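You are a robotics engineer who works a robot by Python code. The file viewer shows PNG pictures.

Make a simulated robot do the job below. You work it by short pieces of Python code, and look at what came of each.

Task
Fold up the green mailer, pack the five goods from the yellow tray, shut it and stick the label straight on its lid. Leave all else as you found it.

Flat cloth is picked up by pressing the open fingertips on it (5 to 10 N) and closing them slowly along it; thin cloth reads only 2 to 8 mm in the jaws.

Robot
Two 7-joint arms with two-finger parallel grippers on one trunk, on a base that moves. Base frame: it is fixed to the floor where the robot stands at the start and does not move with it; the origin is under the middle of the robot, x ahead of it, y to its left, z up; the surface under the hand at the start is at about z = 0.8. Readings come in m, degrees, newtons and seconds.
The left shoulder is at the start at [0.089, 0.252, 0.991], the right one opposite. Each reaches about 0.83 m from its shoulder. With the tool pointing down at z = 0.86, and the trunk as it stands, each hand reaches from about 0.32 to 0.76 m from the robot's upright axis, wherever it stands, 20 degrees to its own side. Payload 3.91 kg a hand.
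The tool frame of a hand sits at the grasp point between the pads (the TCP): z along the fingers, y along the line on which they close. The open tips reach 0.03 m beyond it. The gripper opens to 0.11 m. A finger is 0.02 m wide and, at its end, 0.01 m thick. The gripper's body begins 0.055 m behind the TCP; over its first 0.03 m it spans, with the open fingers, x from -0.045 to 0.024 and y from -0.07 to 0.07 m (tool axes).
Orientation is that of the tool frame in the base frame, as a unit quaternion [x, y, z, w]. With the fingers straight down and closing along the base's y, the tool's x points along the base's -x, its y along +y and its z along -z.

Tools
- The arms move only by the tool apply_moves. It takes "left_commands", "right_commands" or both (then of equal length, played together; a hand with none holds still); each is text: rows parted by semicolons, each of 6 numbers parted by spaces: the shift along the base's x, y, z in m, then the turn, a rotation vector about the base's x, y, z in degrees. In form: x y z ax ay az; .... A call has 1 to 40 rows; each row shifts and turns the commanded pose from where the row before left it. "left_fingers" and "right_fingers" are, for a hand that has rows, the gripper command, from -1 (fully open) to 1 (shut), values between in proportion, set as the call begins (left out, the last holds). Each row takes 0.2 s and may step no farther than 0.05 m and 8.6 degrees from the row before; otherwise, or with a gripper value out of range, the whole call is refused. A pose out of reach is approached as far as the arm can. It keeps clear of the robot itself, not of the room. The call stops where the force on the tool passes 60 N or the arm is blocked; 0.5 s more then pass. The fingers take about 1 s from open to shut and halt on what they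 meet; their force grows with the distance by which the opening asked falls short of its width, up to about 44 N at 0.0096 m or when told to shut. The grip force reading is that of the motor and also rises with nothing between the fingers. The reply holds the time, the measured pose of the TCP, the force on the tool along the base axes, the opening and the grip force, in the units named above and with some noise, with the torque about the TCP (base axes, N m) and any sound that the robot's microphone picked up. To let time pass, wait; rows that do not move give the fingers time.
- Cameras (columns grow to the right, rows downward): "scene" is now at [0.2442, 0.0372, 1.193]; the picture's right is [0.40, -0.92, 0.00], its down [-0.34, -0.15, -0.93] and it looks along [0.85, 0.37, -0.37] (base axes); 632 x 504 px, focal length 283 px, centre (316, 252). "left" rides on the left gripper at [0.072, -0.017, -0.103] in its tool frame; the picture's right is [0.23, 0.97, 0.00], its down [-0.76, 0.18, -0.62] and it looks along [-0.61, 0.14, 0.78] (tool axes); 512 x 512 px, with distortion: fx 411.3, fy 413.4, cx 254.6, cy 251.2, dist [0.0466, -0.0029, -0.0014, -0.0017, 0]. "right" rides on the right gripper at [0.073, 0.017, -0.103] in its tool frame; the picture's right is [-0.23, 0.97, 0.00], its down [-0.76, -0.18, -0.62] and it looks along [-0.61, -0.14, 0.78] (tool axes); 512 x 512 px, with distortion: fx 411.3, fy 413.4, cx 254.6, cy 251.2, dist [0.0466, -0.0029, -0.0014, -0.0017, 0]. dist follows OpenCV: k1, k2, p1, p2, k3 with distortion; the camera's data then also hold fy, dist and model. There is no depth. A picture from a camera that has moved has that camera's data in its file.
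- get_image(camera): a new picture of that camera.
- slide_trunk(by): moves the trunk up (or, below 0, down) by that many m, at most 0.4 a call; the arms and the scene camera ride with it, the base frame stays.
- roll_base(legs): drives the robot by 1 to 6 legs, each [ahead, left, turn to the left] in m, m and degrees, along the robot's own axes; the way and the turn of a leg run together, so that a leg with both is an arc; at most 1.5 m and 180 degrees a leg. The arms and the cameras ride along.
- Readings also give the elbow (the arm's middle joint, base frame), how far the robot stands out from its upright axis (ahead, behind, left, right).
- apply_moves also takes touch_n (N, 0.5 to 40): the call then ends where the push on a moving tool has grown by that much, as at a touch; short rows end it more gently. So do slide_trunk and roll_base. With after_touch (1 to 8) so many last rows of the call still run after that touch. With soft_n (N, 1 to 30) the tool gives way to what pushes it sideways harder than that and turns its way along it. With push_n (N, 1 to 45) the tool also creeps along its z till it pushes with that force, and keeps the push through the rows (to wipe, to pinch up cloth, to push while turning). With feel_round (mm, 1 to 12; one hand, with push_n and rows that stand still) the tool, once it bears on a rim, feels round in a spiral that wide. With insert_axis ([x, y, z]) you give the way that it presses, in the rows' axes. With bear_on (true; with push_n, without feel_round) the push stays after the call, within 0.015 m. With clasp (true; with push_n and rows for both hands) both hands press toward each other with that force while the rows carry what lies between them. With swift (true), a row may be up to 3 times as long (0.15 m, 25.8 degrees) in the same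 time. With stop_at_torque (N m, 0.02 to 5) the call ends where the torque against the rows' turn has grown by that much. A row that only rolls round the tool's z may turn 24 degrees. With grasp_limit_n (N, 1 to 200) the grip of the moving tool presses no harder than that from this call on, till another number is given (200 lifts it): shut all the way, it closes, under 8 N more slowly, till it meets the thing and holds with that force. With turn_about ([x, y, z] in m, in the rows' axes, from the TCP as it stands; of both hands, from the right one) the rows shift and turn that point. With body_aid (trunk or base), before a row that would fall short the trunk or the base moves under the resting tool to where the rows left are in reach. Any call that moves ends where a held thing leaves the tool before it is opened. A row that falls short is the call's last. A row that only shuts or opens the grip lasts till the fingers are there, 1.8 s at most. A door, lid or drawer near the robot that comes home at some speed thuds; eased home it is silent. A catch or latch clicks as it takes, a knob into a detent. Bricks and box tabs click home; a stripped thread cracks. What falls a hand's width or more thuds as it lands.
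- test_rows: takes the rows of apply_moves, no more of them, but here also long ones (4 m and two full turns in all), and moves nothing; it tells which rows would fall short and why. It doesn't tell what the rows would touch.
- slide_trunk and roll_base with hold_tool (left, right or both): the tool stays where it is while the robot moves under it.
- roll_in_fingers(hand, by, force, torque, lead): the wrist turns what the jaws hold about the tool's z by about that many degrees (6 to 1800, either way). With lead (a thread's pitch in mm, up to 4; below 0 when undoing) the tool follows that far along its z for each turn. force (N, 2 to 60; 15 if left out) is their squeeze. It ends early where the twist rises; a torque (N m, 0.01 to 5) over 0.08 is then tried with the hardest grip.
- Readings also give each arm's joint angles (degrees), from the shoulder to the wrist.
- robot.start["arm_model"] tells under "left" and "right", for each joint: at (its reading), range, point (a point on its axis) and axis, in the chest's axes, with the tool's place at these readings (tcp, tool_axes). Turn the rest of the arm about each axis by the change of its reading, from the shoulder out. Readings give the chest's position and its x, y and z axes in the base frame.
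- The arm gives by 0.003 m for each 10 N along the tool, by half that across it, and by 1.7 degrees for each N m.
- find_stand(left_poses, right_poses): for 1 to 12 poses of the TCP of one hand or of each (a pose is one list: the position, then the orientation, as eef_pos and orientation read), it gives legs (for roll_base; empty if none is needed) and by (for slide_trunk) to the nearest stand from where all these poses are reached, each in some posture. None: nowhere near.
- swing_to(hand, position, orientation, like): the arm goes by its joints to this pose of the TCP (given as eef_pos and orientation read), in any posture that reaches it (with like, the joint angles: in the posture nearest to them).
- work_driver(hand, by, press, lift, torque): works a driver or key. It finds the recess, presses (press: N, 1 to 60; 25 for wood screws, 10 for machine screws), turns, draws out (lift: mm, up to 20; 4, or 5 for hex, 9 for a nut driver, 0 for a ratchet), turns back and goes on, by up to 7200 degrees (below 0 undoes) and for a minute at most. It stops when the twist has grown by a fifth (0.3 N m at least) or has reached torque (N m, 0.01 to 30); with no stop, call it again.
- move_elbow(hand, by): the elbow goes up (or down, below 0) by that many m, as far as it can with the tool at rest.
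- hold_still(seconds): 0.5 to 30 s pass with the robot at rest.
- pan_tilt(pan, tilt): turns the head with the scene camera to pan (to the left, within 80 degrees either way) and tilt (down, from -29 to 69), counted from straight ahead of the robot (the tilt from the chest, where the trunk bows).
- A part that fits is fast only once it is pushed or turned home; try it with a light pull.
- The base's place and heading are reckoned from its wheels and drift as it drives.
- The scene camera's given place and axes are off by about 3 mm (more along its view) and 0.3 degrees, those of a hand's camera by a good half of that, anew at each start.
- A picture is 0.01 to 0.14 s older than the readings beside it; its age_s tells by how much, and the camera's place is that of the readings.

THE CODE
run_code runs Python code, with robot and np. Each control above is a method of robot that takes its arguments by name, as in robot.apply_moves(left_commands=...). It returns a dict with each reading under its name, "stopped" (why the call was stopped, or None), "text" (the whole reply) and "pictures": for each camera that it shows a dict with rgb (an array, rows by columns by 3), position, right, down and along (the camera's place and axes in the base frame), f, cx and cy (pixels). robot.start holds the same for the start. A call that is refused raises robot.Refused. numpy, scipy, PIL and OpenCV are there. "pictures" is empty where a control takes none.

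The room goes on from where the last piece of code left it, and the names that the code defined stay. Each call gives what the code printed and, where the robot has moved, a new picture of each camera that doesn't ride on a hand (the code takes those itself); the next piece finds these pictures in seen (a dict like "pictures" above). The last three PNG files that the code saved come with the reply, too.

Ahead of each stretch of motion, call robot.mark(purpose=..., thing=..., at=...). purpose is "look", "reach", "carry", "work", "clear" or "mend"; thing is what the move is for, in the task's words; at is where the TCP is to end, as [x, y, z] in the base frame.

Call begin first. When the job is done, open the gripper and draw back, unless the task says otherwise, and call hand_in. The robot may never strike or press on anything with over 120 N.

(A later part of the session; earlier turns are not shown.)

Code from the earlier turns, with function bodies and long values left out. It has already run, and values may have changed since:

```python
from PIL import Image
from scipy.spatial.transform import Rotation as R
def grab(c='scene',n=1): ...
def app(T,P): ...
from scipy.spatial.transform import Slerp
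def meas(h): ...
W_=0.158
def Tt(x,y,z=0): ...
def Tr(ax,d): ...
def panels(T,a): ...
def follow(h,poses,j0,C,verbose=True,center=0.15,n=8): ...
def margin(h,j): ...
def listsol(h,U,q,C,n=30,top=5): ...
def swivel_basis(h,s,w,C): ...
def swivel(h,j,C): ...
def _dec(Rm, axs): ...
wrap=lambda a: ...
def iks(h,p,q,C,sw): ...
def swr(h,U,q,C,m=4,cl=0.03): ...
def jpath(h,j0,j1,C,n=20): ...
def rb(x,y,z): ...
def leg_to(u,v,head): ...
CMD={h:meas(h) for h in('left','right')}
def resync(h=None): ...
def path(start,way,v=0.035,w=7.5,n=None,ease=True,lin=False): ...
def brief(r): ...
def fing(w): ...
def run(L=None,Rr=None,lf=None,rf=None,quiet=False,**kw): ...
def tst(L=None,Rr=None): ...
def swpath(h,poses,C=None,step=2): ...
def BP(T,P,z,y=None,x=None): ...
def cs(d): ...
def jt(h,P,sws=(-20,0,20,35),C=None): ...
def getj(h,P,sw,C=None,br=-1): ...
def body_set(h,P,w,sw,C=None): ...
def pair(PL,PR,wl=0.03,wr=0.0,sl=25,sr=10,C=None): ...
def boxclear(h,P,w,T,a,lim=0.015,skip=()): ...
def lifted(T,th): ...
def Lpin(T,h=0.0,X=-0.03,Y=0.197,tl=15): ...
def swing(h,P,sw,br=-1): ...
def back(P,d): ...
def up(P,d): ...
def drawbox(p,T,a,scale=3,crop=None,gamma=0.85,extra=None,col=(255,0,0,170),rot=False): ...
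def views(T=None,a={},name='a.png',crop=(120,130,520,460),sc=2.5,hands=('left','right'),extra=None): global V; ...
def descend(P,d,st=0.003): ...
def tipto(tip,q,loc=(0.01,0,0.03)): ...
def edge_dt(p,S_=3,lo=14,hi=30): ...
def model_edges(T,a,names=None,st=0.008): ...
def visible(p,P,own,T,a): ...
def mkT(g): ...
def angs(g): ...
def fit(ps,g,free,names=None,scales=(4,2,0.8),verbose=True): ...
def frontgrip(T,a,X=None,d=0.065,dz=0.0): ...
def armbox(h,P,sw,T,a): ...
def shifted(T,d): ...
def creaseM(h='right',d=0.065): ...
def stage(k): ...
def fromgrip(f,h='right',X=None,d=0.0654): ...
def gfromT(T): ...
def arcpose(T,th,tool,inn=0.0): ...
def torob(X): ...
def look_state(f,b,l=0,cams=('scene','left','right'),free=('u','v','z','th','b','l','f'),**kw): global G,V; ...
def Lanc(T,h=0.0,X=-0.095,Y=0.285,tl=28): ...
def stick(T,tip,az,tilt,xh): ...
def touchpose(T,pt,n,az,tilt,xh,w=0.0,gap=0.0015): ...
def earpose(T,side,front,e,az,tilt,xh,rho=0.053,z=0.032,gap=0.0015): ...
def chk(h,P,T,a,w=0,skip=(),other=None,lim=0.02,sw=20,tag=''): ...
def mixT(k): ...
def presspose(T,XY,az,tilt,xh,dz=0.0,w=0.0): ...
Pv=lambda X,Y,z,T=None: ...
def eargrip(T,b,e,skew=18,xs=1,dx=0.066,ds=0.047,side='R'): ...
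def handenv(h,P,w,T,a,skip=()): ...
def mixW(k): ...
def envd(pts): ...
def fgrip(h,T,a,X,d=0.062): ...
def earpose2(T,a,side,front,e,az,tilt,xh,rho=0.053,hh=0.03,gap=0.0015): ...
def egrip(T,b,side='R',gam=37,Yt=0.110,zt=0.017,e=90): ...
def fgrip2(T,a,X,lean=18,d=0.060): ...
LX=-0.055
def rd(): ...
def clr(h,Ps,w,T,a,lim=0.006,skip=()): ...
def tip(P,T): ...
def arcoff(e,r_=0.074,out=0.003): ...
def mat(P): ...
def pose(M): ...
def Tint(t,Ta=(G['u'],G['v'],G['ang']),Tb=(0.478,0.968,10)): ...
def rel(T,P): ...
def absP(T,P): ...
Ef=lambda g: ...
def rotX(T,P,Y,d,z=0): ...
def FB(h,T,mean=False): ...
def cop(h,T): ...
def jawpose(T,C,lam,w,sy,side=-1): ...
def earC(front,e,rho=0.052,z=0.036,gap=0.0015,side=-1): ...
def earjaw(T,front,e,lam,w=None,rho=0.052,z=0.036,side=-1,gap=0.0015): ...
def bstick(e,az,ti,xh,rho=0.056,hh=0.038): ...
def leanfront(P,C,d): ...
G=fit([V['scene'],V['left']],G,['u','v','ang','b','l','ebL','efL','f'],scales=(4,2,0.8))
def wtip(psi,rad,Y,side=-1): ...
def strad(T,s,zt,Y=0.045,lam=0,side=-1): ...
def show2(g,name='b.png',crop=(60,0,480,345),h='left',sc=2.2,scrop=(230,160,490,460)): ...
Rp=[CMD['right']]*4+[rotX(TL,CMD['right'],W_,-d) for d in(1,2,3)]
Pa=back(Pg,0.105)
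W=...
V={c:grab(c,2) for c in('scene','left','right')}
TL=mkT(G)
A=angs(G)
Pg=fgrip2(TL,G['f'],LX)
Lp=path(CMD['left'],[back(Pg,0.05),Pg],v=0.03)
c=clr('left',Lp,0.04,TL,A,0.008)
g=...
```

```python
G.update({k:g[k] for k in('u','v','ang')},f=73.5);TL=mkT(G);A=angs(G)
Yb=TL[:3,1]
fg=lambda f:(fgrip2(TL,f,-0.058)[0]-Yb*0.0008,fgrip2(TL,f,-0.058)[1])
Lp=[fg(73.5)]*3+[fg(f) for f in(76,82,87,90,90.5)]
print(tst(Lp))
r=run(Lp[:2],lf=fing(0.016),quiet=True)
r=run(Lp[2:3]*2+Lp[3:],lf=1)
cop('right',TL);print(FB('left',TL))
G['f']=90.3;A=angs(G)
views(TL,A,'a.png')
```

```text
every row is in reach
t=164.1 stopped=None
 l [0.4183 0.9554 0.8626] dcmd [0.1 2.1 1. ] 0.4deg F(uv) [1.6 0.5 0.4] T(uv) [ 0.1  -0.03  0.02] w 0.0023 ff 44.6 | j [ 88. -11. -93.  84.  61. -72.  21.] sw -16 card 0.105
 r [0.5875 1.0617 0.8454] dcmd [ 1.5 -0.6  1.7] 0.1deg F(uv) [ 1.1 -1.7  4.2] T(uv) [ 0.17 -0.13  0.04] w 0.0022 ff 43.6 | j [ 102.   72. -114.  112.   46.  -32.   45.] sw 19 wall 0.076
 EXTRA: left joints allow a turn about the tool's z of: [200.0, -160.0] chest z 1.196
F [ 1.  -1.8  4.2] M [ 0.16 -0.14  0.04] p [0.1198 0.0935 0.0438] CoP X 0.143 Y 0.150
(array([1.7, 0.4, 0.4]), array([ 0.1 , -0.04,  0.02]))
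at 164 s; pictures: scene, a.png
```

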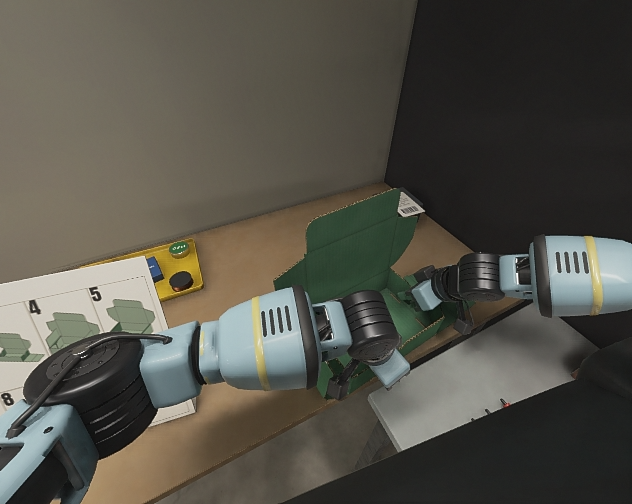

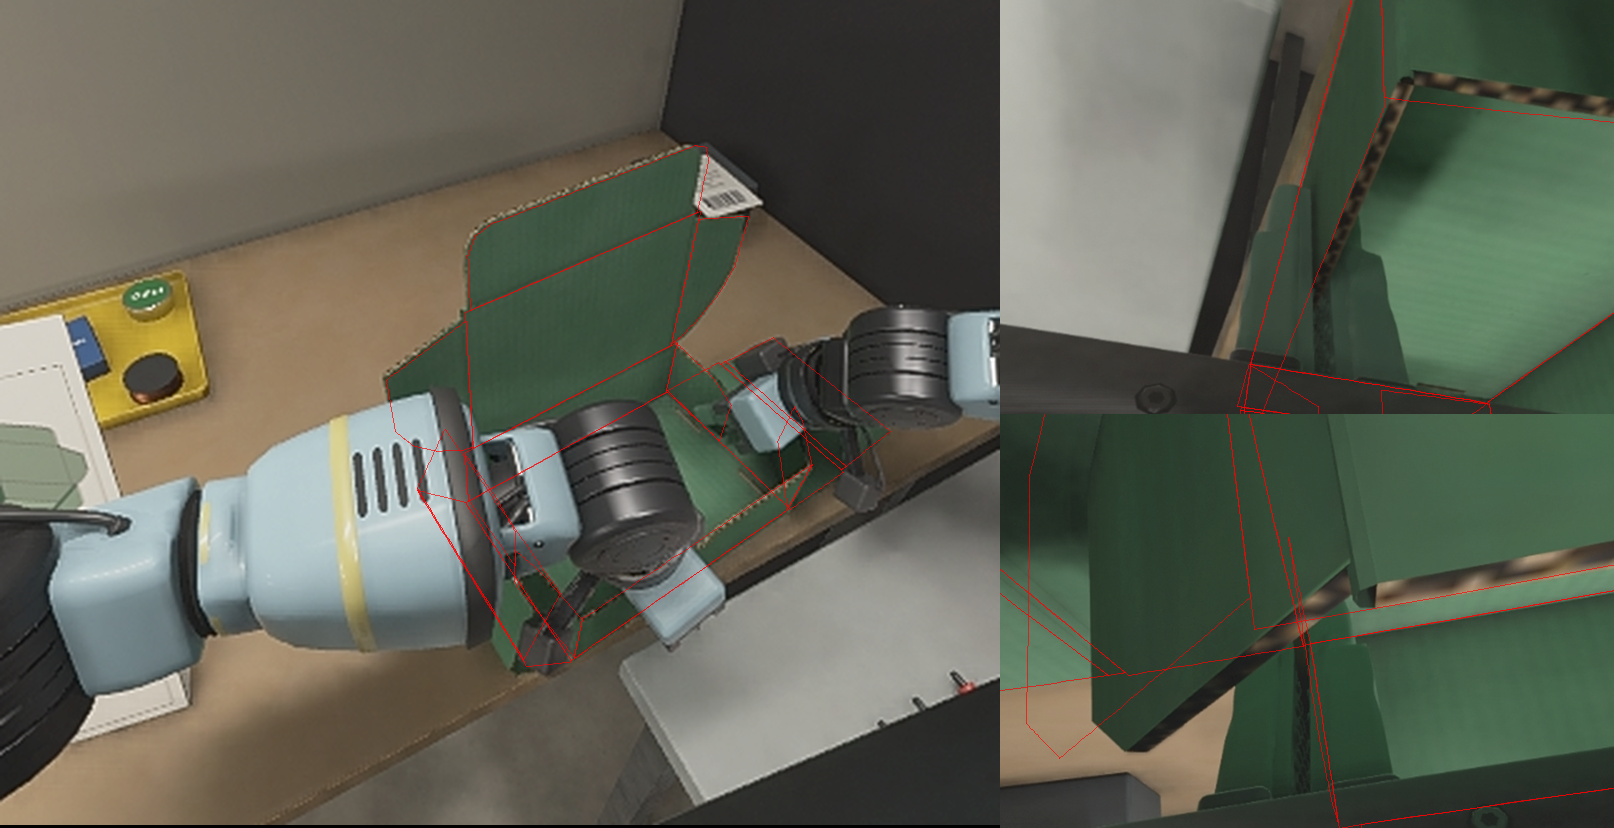

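```python
G.update(u=0.472);TL=mkT(G)
P0=CMD['right']
Rp=[rotX(TL,P0,W_,2.2),rotX(TL,P0,W_,4.2),up(rotX(TL,P0,W_,4.8),-0.003),up(rotX(TL,P0,W_,4.8),-0.006)]
robot.mark(purpose='mend',thing='front and back walls of the green mailer',at=[float(x) for x in Rp[-1][0]])
r=run(None,Rp)
cop('right',TL);print(FB('left',TL))
G.update(b=91.5,efR=48);A=angs(G)
views(TL,A,'a.png')
```

```text
t=165.1 stopped=None
 l [0.4184 0.9552 0.8627] dcmd [0.1 1.8 1.1] 0.3deg F(uv) [ 1.1  1.5 -0.8] T(uv) [ 0.08 -0.03 -0.02] w 0.0023 ff 44.2 | j [ 88. -11. -93.  84.  61. -72.  21.] sw -16 card 0.106
 r [0.5878 1.0593 0.8406] dcmd [1.5 0.3 8.4] 0.8deg F(uv) [ 4.5 -2.5 17.7] T(uv) [-0.44 -0.07  0.2 ] w 0.0022 ff 43.6 | j [  97.   73. -112.  113.   36.  -28.   52.] sw 19 bons 0.074
 EXTRA: right joints allow a turn about the tool's z of: [130.0, -250.0] chest z 1.195
F [ 4.3 -2.9 17.7] M [-0.44 -0.03  0.2 ] p [0.1239 0.0907 0.039 ] CoP X 0.116 Y 0.072
(array([ 1.2,  1.4, -0.8]), array([ 0.08, -0.04, -0.02]))
at 165 s; pictures: scene, a.png
```

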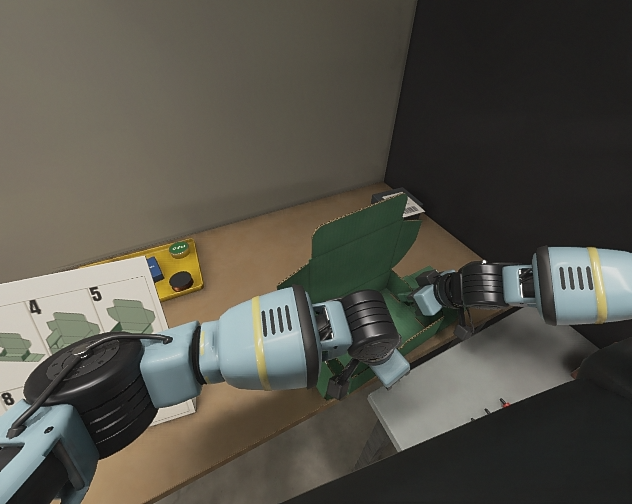

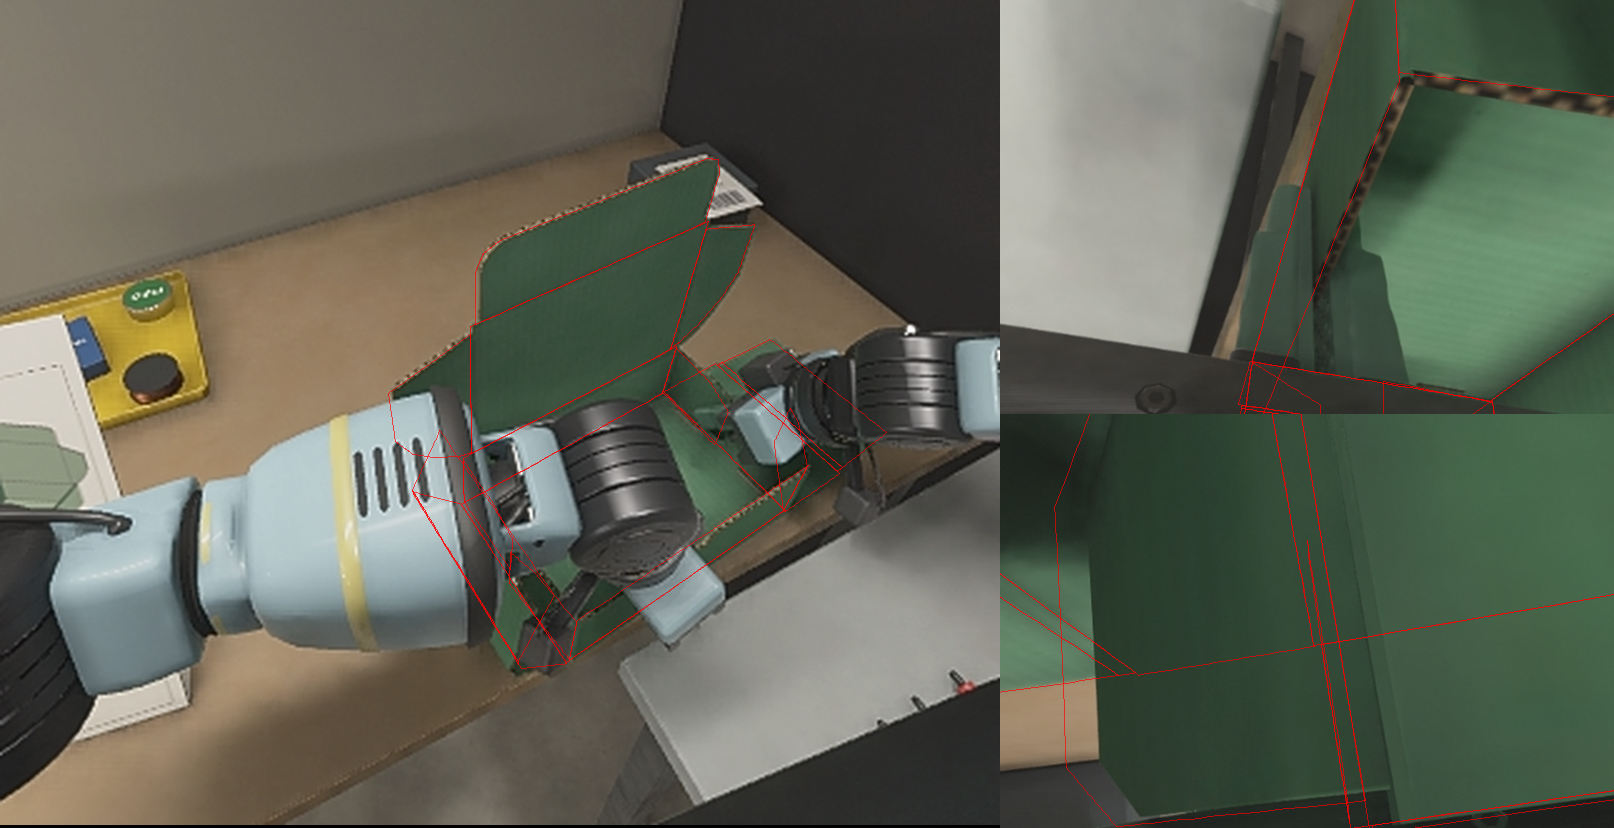

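```python
def Tw(T,w,side=-1): return T@Tt(side*.121,0)@Tr('y',side*(90-w))@Tt(-side*.121,0)
G.update(wL=50,s1L=28,s2L=28);A=angs(G)
P1=strad(Tw(TL,50),.100,.145)
P0=CMD['left'];sl=Slerp([0,1],R.concatenate([P0[1],P1[1]]))
def attip(T,t,q): return (app(T,t)-q.apply([0,0,.03]),q)
W=[attip(TL,[-.062,-.004,.088],sl(0.08)),attip(TL,[-.115,.004,.150],sl(0.45)),attip(TL,[-.180,.03,.160],sl(0.85)),P1]
Lp=[P0]+path(P0,W,v=0.03,w=8.3)
for i,P in enumerate(Lp): print(i,tip(P,TL).round(3),boxclear('left',P,0.057,TL,A,0.012))
P=CMD['right'];pr=rel(TL,P)[0];Rp=[rotX(TL,P,pr[1],0.5,pr[2])]
print(tst(Lp,Rp))
```

```text
0 [-0.045 -0.001  0.031] ['cam-iL 6']
1 [-0.048 -0.002  0.046] []
2 [-0.056 -0.003  0.073] []
3 [-0.065 -0.004  0.093] []
4 [-0.075 -0.004  0.111] []
5 [-0.087 -0.002  0.128] []
6 [-0.099  0.     0.141] []
7 [-0.111  0.003  0.149] ['fp-iL 11']
8 [-0.124  0.007  0.152] ['fp-iL 5']
9 [-0.138  0.011  0.155] []
10 [-0.152  0.016  0.157] []
11 [-0.165  0.021  0.159] []
12 [-0.177  0.028  0.16 ] []
13 [-0.188  0.036  0.152] []
14 [-0.195  0.042  0.134] []
15 [-0.198  0.045  0.125] []
every row is in reach
at 165 s; pictures: scene
```

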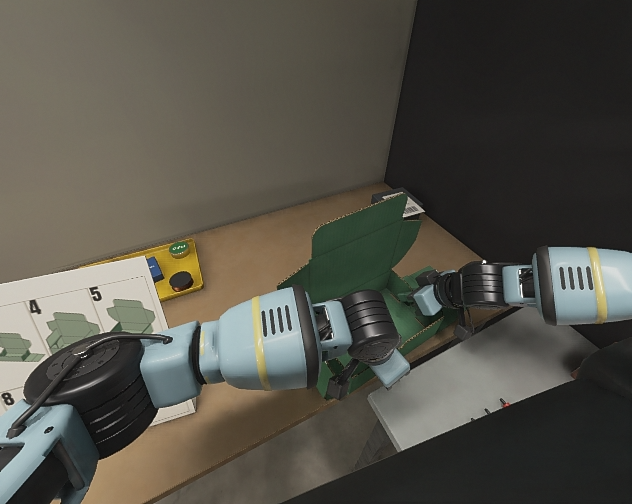

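```python
W=[attip(TL,[-.060,-.004,.092],sl(0.08)),attip(TL,[-.108,.002,.160],sl(0.45)),attip(TL,[-.180,.03,.166],sl(0.85)),P1]
Lp=[P0]+path(P0,W,v=0.032,w=8.3)
c=clr('left',Lp[1:],0.057,TL,A,0.010);print(c);assert not c
robot.mark(purpose='reach',thing='left side wall of the green mailer',at=[float(x) for x in P1[0]])
r=run(Lp,Rp,lf=fing(0.057))
cop('right',TL)
V={c:grab(c,2) for c in('scene','left','right')}
g=fit([V['scene'],V['left']],G,['wL','s2L','f'],scales=(8,4,2,0.8))
g=fit([V['scene'],V['left']],g,['wL','s1L','s2L','f','u','v','ang'],scales=(2,0.8))
show2(g,crop=(0,0,480,345),sc=2.0)
```

```text
[]
t=169.3 stopped=None
 l [0.2504 0.9858 0.951 ] dcmd [-1.2  0.7  1.8] 0.0deg F(uv) [1.  0.  0.3] T(uv) [-0.    0.01  0.04] w 0.0572 ff 0.1 | j [ 68.  25. -65. 127.  52. -75. 100.] sw -36 wood 0.113
 r [0.5877 1.0592 0.8404] dcmd [1.4 0.2 8.2] 1.1deg F(uv) [ 5.1 -1.8 20. ] T(uv) [-0.77 -0.29  0.33] w 0.0022 ff 43.6 | j [  97.   74. -112.  113.   36.  -28.   52.] sw 19 bons 0.074
 EXTRA: left joints allow a turn about the tool's z of: [360.0, -110.0] | right joints allow a turn about the tool's z of: [130.0, -260.0] chest z 1.195
F [ 4.9 -2.3 20. ] M [-0.79 -0.22  0.33] p [0.1237 0.0906 0.0388] CoP X 0.125 Y 0.055
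{'wL': 44.4, 's2L': 35.1, 'f': 88.3} med 1.54 inl 0.36 858
{'wL': 43.5, 's1L': 20.4, 's2L': 43.8, 'f': 90.6, 'u': 0.4731, 'v': 0.9568, 'ang': 4.3} med 1.0 inl 0.5 866
at 169 s; pictures: scene, b.png
```

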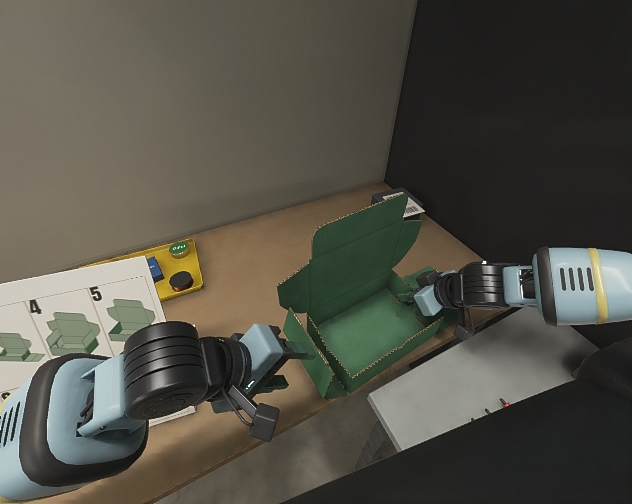

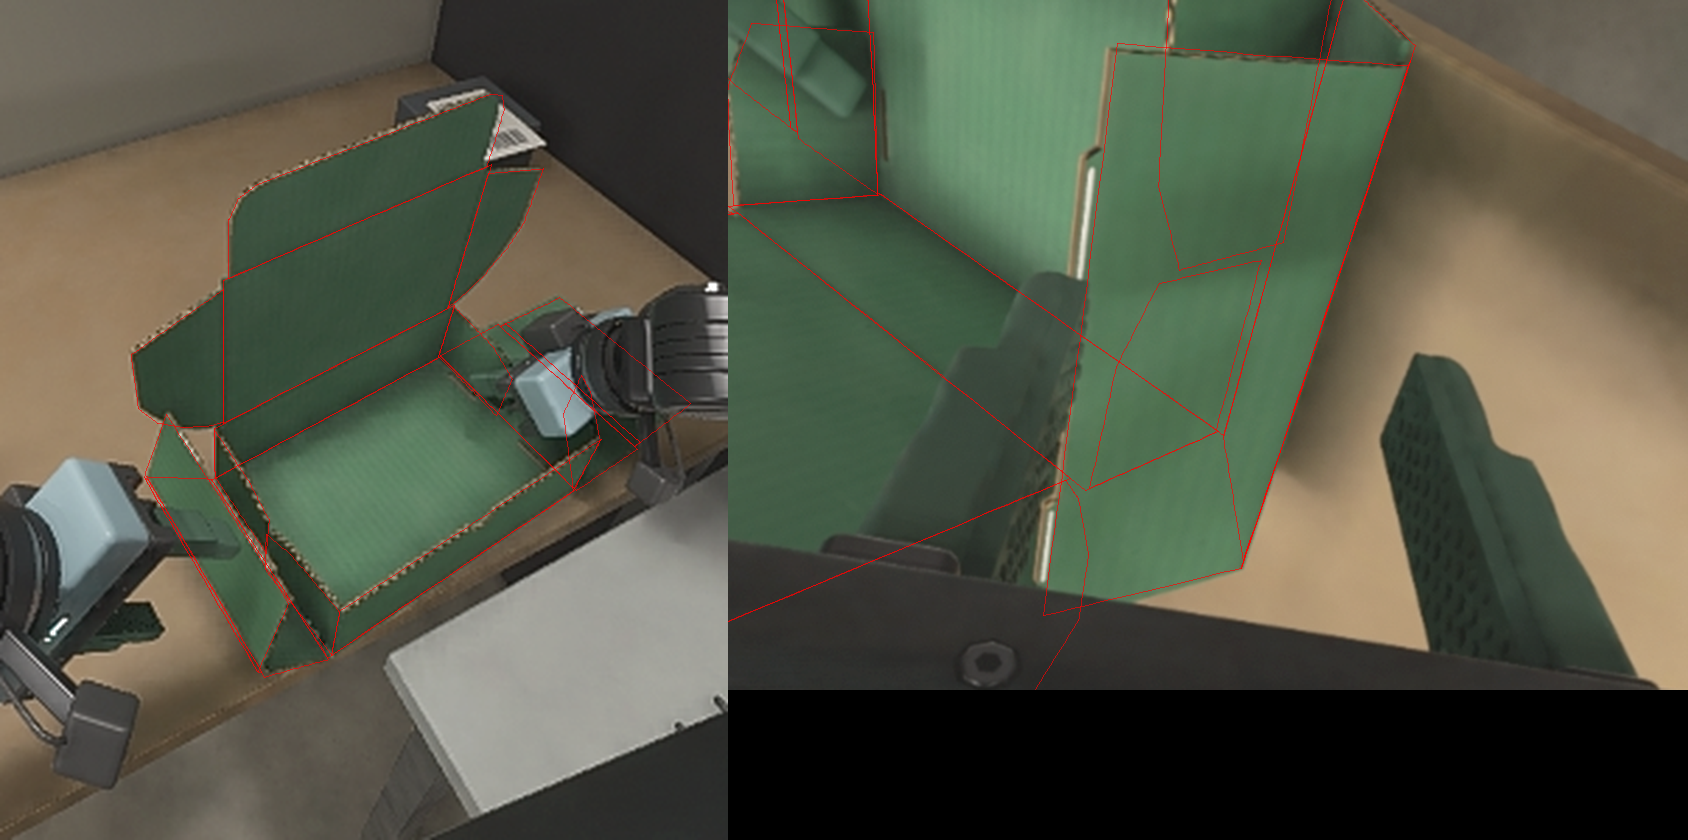

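```python
G.update({k:g[k] for k in('u','v','ang','f','wL','s1L','s2L')});TL=mkT(G)
W=[strad(Tw(TL,w),s,z) for w,s,z in((46,.104,.112),(52,.103,.090),(62,.101,.072),(75,.099,.060),(86,.098,.052),(90,.098,.046))]
Lp=path(CMD['left'],W,v=0.02,w=6)
print(len(Lp))
P=CMD['right'];Rp=[(P[0]+TL[:3,0]*0.001,P[1])]
robot.mark(purpose='work',thing='left inner wall of the green mailer',at=[float(x) for x in strad(TL,.1175,.02)[0]])
r=run(Lp,Rp)
cop('right',TL);print(FB('left',TL),tip(meas('left'),TL).round(4))
G.update(wL=88,s1L=55,s2L=70,efL=90)
V={c:grab(c,2) for c in('scene','left','right')}
g=fit([V['scene'],V['left']],G,['wL','s2L','f'],scales=(6,4,2,0.8))
show2(g,crop=(0,0,480,345),sc=2.0)
```

```text
12
t=172.1 stopped=None
 l [0.369  0.998  0.8822] dcmd [-3.   3.6  4.6] 0.9deg F(uv) [-10.3   0.1   8.4] T(uv) [-0.02  0.26  0.03] w 0.0583 ff 5.3 | j [  82.  -13.  -79.   76.   58. -100.   98.] sw -31 card 0.108
 r [0.5875 1.0593 0.8406] dcmd [0.2 0.2 8.4] 1.2deg F(uv) [ 3.3 -1.3 20.6] T(uv) [-0.81 -0.29  0.21] w 0.0022 ff 44.2 | j [  97.   74. -112.  112.   36.  -28.   52.] sw 19 bons 0.075
 EXTRA: left joints allow a turn about the tool's z of: [270.0, -80.0] | right joints allow a turn about the tool's z of: [130.0, -260.0] chest z 1.196
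F [ 3.1 -1.5 20.6] M [-0.83 -0.23  0.21] p [0.1218 0.0937 0.039 ] CoP X 0.127 Y 0.056
(array([-10.2,   0.8,   8.4]), array([-0.  ,  0.26,  0.03])) [-0.1012  0.0489  0.0506]
{'wL': 79.2, 's2L': 68.6, 'f': 89.7} med 1.09 inl 0.49 384
at 172 s; pictures: scene, b.png
```

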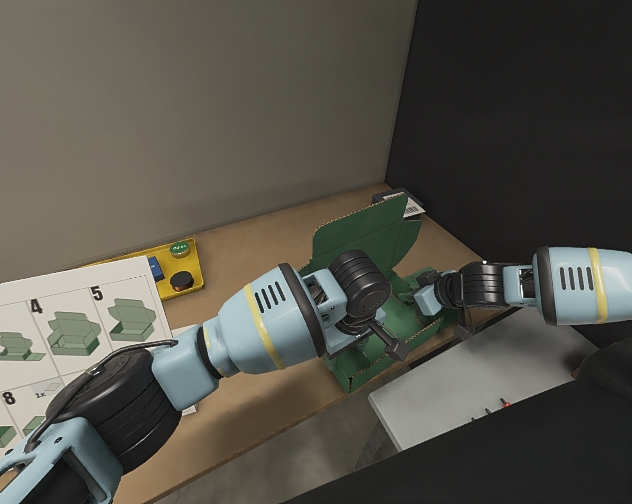

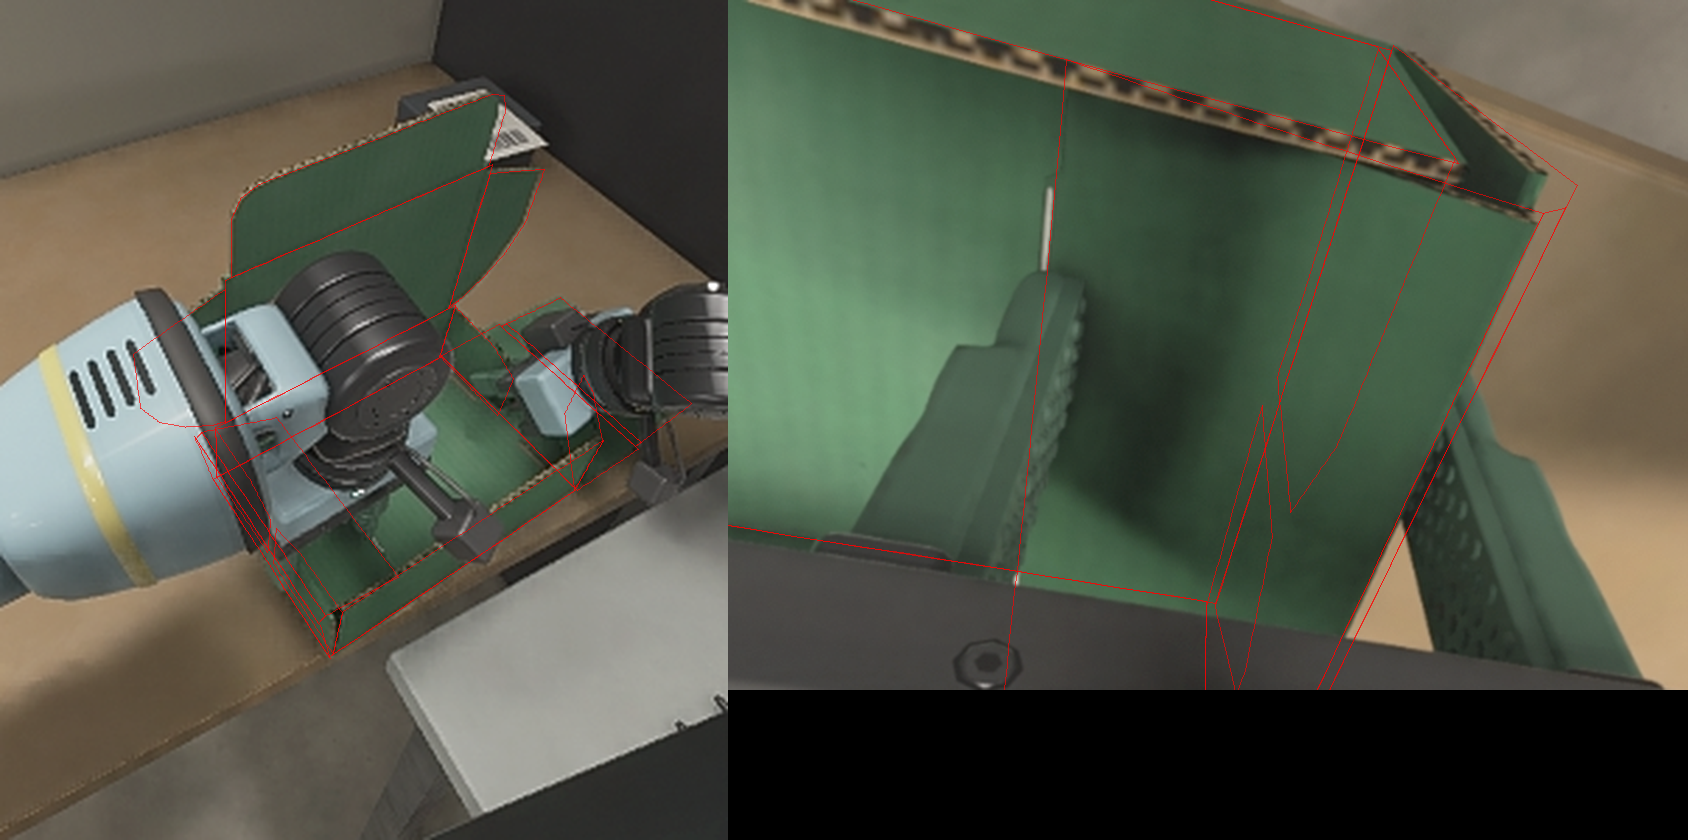

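```python
Lp=[strad(TL,s,z,Y=0.044) for s,z in((.098,.056),(.0945,.060),(.093,.059),(.093,.050),(.0935,.041))]
r=run(Lp)
cop('right',TL);print(FB('left',TL),tip(meas('left'),TL).round(4))
G.update(wL=90,s1L=50,s2L=75,efL=90)
V={c:grab(c,2) for c in('scene','left','right')}
g=fit([V['scene'],V['left']],G,['wL','s2L','f'],scales=(6,4,2,0.8))
show2(g,crop=(0,0,480,345),sc=2.0)
```

```text
t=173.5 stopped=None
 l [0.3734 0.996  0.8786] dcmd [-3.2  2.3  6. ] 1.2deg F(uv) [-14.4  -2.3  11.7] T(uv) [-0.04  0.33  0.04] w 0.0590 ff 7.3 | j [  82.  -14.  -79.   74.   57. -100.   97.] sw -32 card 0.110
 r [0.5897 1.0607 0.8395] dcmd [2.4 1.6 7.3] 1.2deg F(uv) [ 8.2  0.7 19.1] T(uv) [-0.71 -0.28  0.01] w 0.0022 ff 43.8 | j [  97.   74. -112.  112.   36.  -28.   52.] sw 19 bons 0.075
 EXTRA: left joints allow a turn about the tool's z of: [270.0, -80.0] chest z 1.196
F [ 8.2  0.1 19.1] M [-0.73 -0.22  0.01] p [0.1241 0.0949 0.0379] CoP X 0.119 Y 0.056
(array([-14.6,  -1.2,  11.7]), array([-0.01,  0.33,  0.04])) [-0.0971  0.0466  0.047 ]
{'wL': 83.3, 's2L': 73.6, 'f': 90.9} med 1.85 inl 0.4 365
at 173 s; pictures: scene, b.png
```

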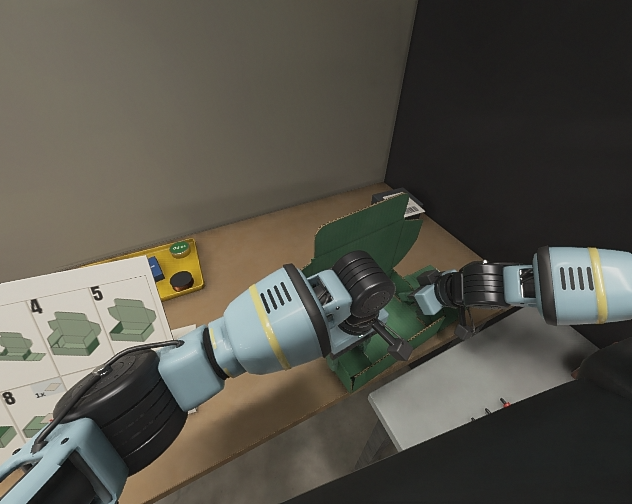

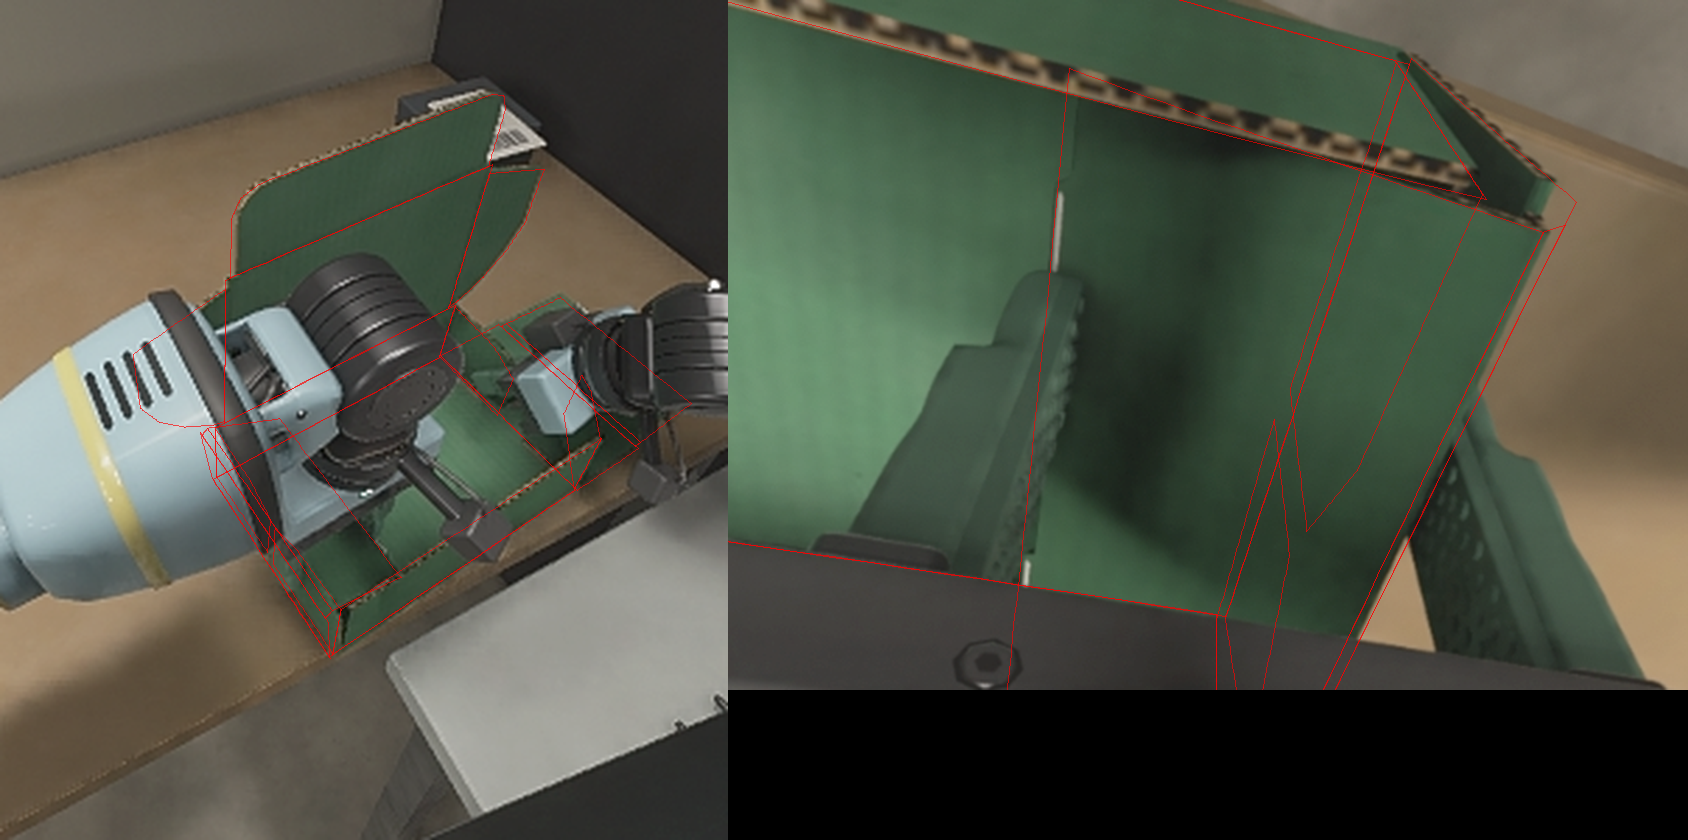

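```python
for s1 in(15,40):
    g=fit([V['scene'],V['left']],{**G,'u':G['u']+.003,'wL':82,'s1L':s1,'s2L':133-s1},['wL','s1L','s2L','f','u','v','ang'],scales=(3,1.5,0.8))
    T=mkT(g);pn=panels(T,angs(g));Ti=np.linalg.inv(T);print(' s1',app(Ti,app(pn['sL'][0],[0,.045,0])).round(4),'s2',app(Ti,app(pn['iL'][0],[0,.045,0])).round(4),'tip',tip(meas('left'),T).round(4),'cmd',tip(CMD['left'],T).round(4))
    if s1==15: g15=g
p=grab('left',4)
o=Image.new('RGB',(1600,900));o.paste(drawbox(p,mkT(g15),angs(g15),5,(290,0,450,180),gamma=0.7),(0,0));o.paste(drawbox(p,None,{},5,(290,0,450,180),gamma=0.7),(800,0));o.save('b.png')
```

```text
{'wL': 84.2, 's1L': 14.7, 's2L': 117.7, 'f': 89.9, 'u': 0.4759, 'v': 0.9564, 'ang': 5.1} med 0.72 inl 0.56 371
 s1 [-0.1284  0.045   0.0726] s2 [-0.1273  0.045   0.0795] tip [-0.0992  0.0486  0.047 ] cmd [-0.0957  0.046   0.041 ]
{'wL': 82.5, 's1L': 31.9, 's2L': 92.6, 'f': 89.9, 'u': 0.4758, 'v': 0.9564, 'ang': 5.0} med 0.69 inl 0.56 368
 s1 [-0.1306  0.045   0.0724] s2 [-0.1277  0.045   0.0787] tip [-0.0992  0.0486  0.047 ] cmd [-0.0956  0.046   0.041 ]
at 173 s; pictures: b.png
```

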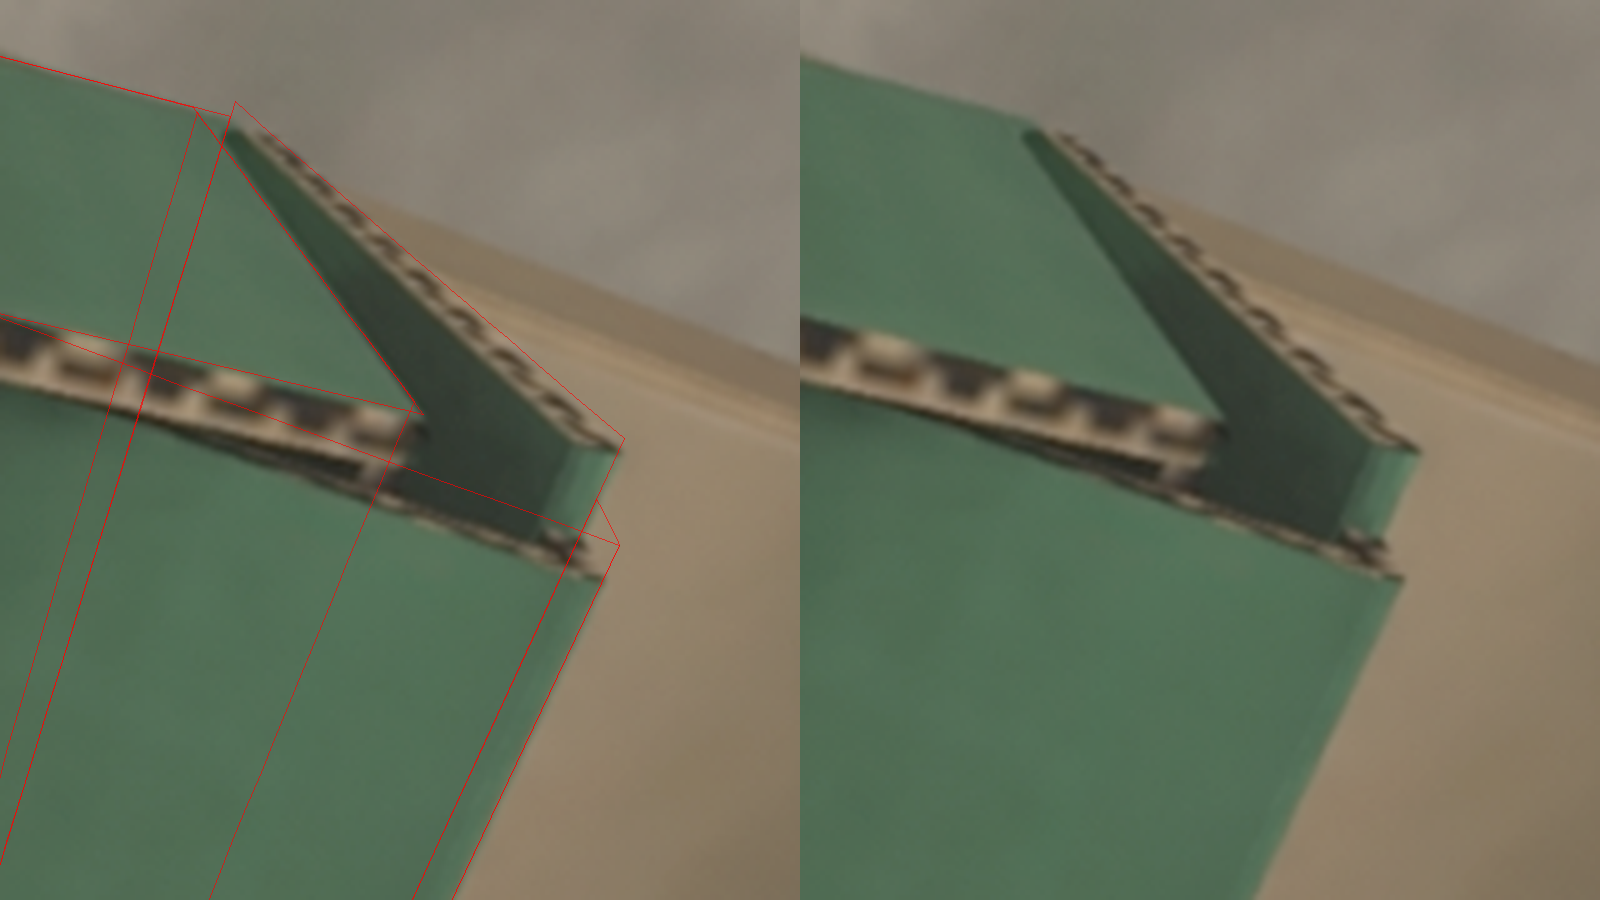

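```python
G.update(u=g['u'],v=g['v'],ang=g['ang'],f=90,wL=83,s1L=25,s2L=103);TL=mkT(G)
def strad2(T,so,zo,w,lam=0,Y=0.045,side=-1):
    """outer pad's tip edge at (so,zo)"""
    c,sn=cs(lam);return strad(T,so-w/2*c,zo+w/2*sn,Y,lam,side)
Lp=[strad2(TL,so,zo,.057,lam,Y=.046) for so,zo,lam in((.1265,.046,5),(.125,.047,11),(.1225,.047,16),(.1215,.047,16))]
r=run(Lp)
cop('right',TL);print(FB('left',TL),tip(meas('left'),TL).round(4))
G.update(wL=89,s1L=25,s2L=85)
V={c:grab(c,2) for c in('scene','left','right')}
g=fit([V['scene'],V['left']],G,['wL','s2L','f','u','v','ang'],scales=(6,4,2,0.8))
show2(g,crop=(0,0,480,345),sc=2.0)
```

```text
t=174.6 stopped=None
 l [0.3665 0.9953 0.8858] dcmd [-3.3  2.   0.5] 1.1deg F(uv) [-10.4  -1.5   1.6] T(uv) [-0.08  0.44 -0.01] w 0.0584 ff 4.8 | j [ 78.  -4. -77.  90.  53. -89. 100.] sw -34 card 0.096
 r [0.5897 1.0606 0.8394] dcmd [2.4 1.5 7.2] 1.1deg F(uv) [ 7.1  0.6 18.9] T(uv) [-0.75 -0.24  0.07] w 0.0022 ff 43.7 | j [  97.   74. -112.  112.   36.  -28.   52.] sw 19 bons 0.074
 EXTRA: left joints allow a turn about the tool's z of: [280.0, -90.0] chest z 1.197
F [ 7.1 -0.1 18.9] M [-0.77 -0.17  0.07] p [0.1225 0.0938 0.0378] CoP X 0.118 Y 0.053
(array([-10.5,  -0.6,   1.6]), array([-0.05,  0.44, -0.01])) [-0.0978  0.0483  0.0552]
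{'wL': 84.1, 's2L': 95.6, 'f': 90.1, 'u': 0.4753, 'v': 0.9558, 'ang': 5.0} med 1.22 inl 0.47 472
at 175 s; pictures: scene, b.png
```

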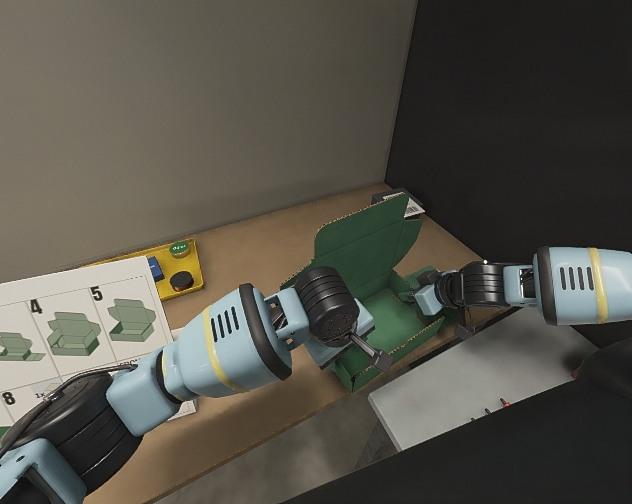

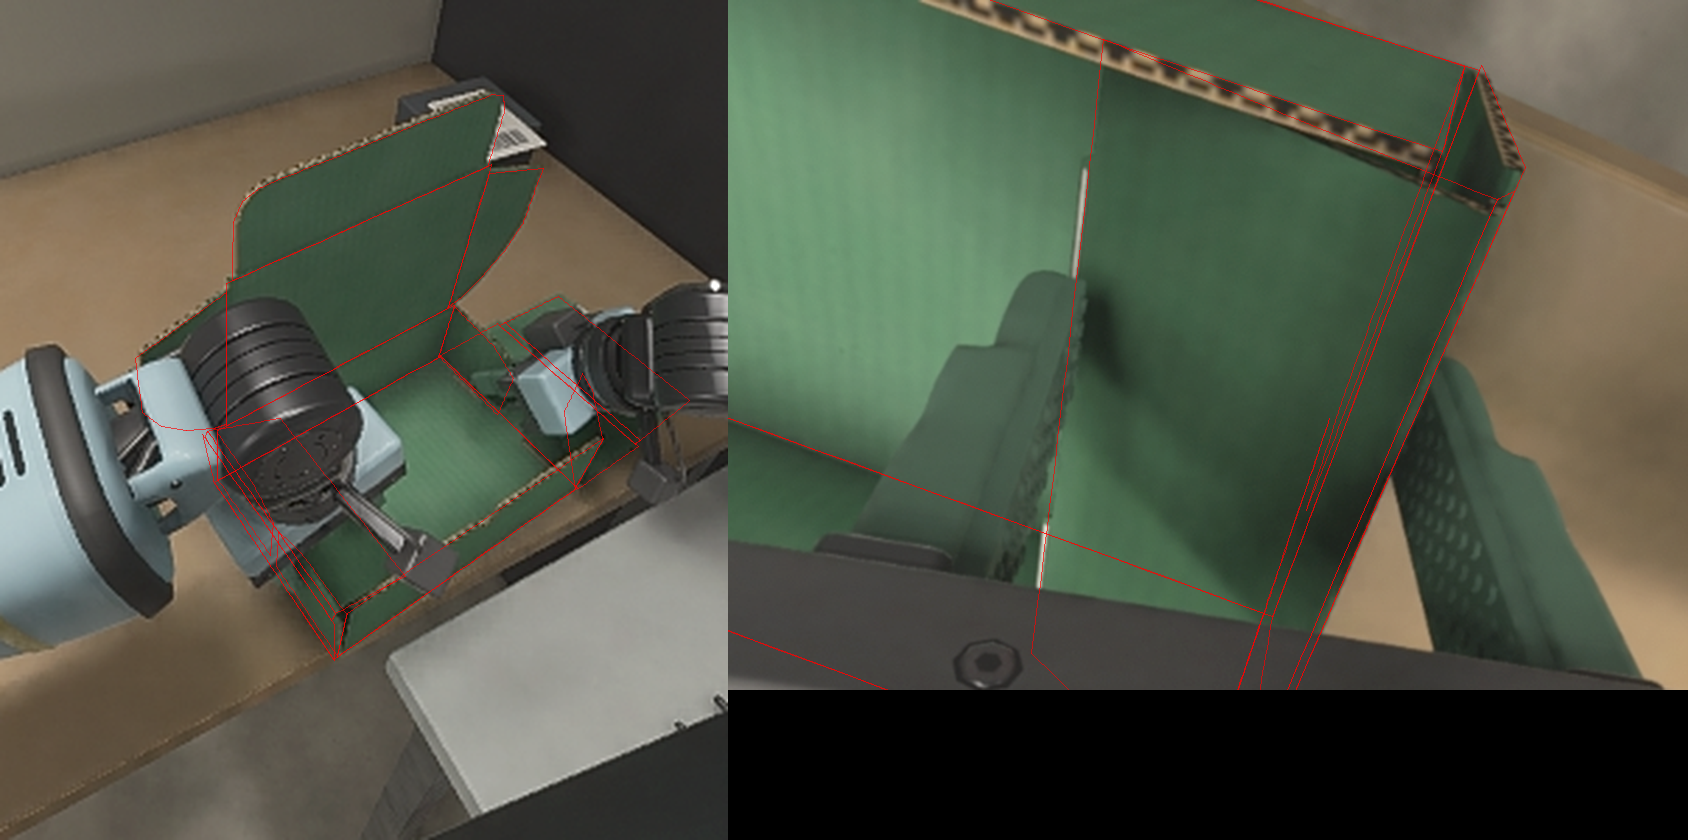

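```python
G.update(u=g['u'],v=g['v'],ang=g['ang'],wL=84,s2L=103);TL=mkT(G)
def lidang(n=3):
    p=grab('scene',n);gg=fit([p],{**G,'l':-0.6},['b'],names=['lid','tuck','dL','dR'],scales=(6,3,1.5,0.8));return gg['b']
b0=lidang()
P=CMD['right']
robot.mark(purpose='mend',thing='back wall of the green mailer',at=[float(x) for x in P[0]])
r=run([strad2(TL,.1265,.046,.057,12,Y=.046),strad2(TL,.128,.046,.057,8,Y=.046)],[(P[0]+TL[:3,0]*0.002+[0,0,.002],P[1])],quiet=True)
cop('right',TL);print(FB('left',TL),tip(meas('left'),TL).round(4));b1=lidang()
r=run(None,[CMD['right']]*2,rf=fing(0.009))
cop('right',TL);print(FB('left',TL),tip(meas('left'),TL).round(4));b2=lidang()
V={c:grab(c,2) for c in('scene','left','right')}
G['b']=b2
g=fit([V['scene'],V['left']],G,['wL','s2L','f','u','v','ang'],scales=(4,2,0.8))
show2(g,crop=(0,0,480,345),sc=2.0)
```

```text
{'b': 91.8} med 3.54 inl 0.36 169
F [ 2.9  0.3 17. ] M [-1.12 -0.17  0.28] p [0.1234 0.0944 0.0378] CoP X 0.127 Y 0.028
(array([-0.2,  0.9,  0.3]), array([-0.01,  0.02, -0.04])) [-0.0985  0.0474  0.0509]
{'b': 91.8} med 2.61 inl 0.4 159
t=177.5 stopped=None
 l [0.3694 0.9942 0.8826] dcmd [1.7 1.7 1.3] 0.2deg F(uv) [-0.4 -0.6  1.7] T(uv) [ 0.01 -0.05 -0.01] w 0.0574 ff 0.5 | j [ 79.  -8. -78.  85.  55. -94. 100.] sw -33 card 0.099
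 r [0.5902 1.06   0.8411] dcmd [0.9 0.8 6.9] 1.7deg F(uv) [ 0.4 -0.7  0. ] T(uv) [-0.06 -0.01 -0.03] w 0.0100 ff 0.5 | j [  98.   74. -112.  113.   38.  -29.   50.] sw 19 wall 0.074
 EXTRA: right joints allow a turn about the tool's z of: [130.0, -250.0] chest z 1.196
code88:3: RuntimeWarning: divide by zero encountered in scalar divide
  M0=M+np.cross(p,F);print('F',F.round(1),'M',M.round(2),'p',p.round(4),'CoP X %.3f Y %.3f'%(-M0[1]/F[2],M0[0]/F[2]))
F [ 0.4 -0.7  0. ] M [-0.06 -0.   -0.03] p [0.1237 0.0937 0.0395] CoP X -inf Y -inf
(array([-0.4, -0.6,  1.7]), array([ 0.  , -0.05, -0.01])) [-0.0979  0.0475  0.0513]
{'b': 83.5} med 3.28 inl 0.37 183
{'wL': 80.8, 's2L': 92.4, 'f': 91.0, 'u': 0.478, 'v': 0.9569, 'ang': 5.0} med 1.84 inl 0.39 455
at 178 s; pictures: scene, b.png
```

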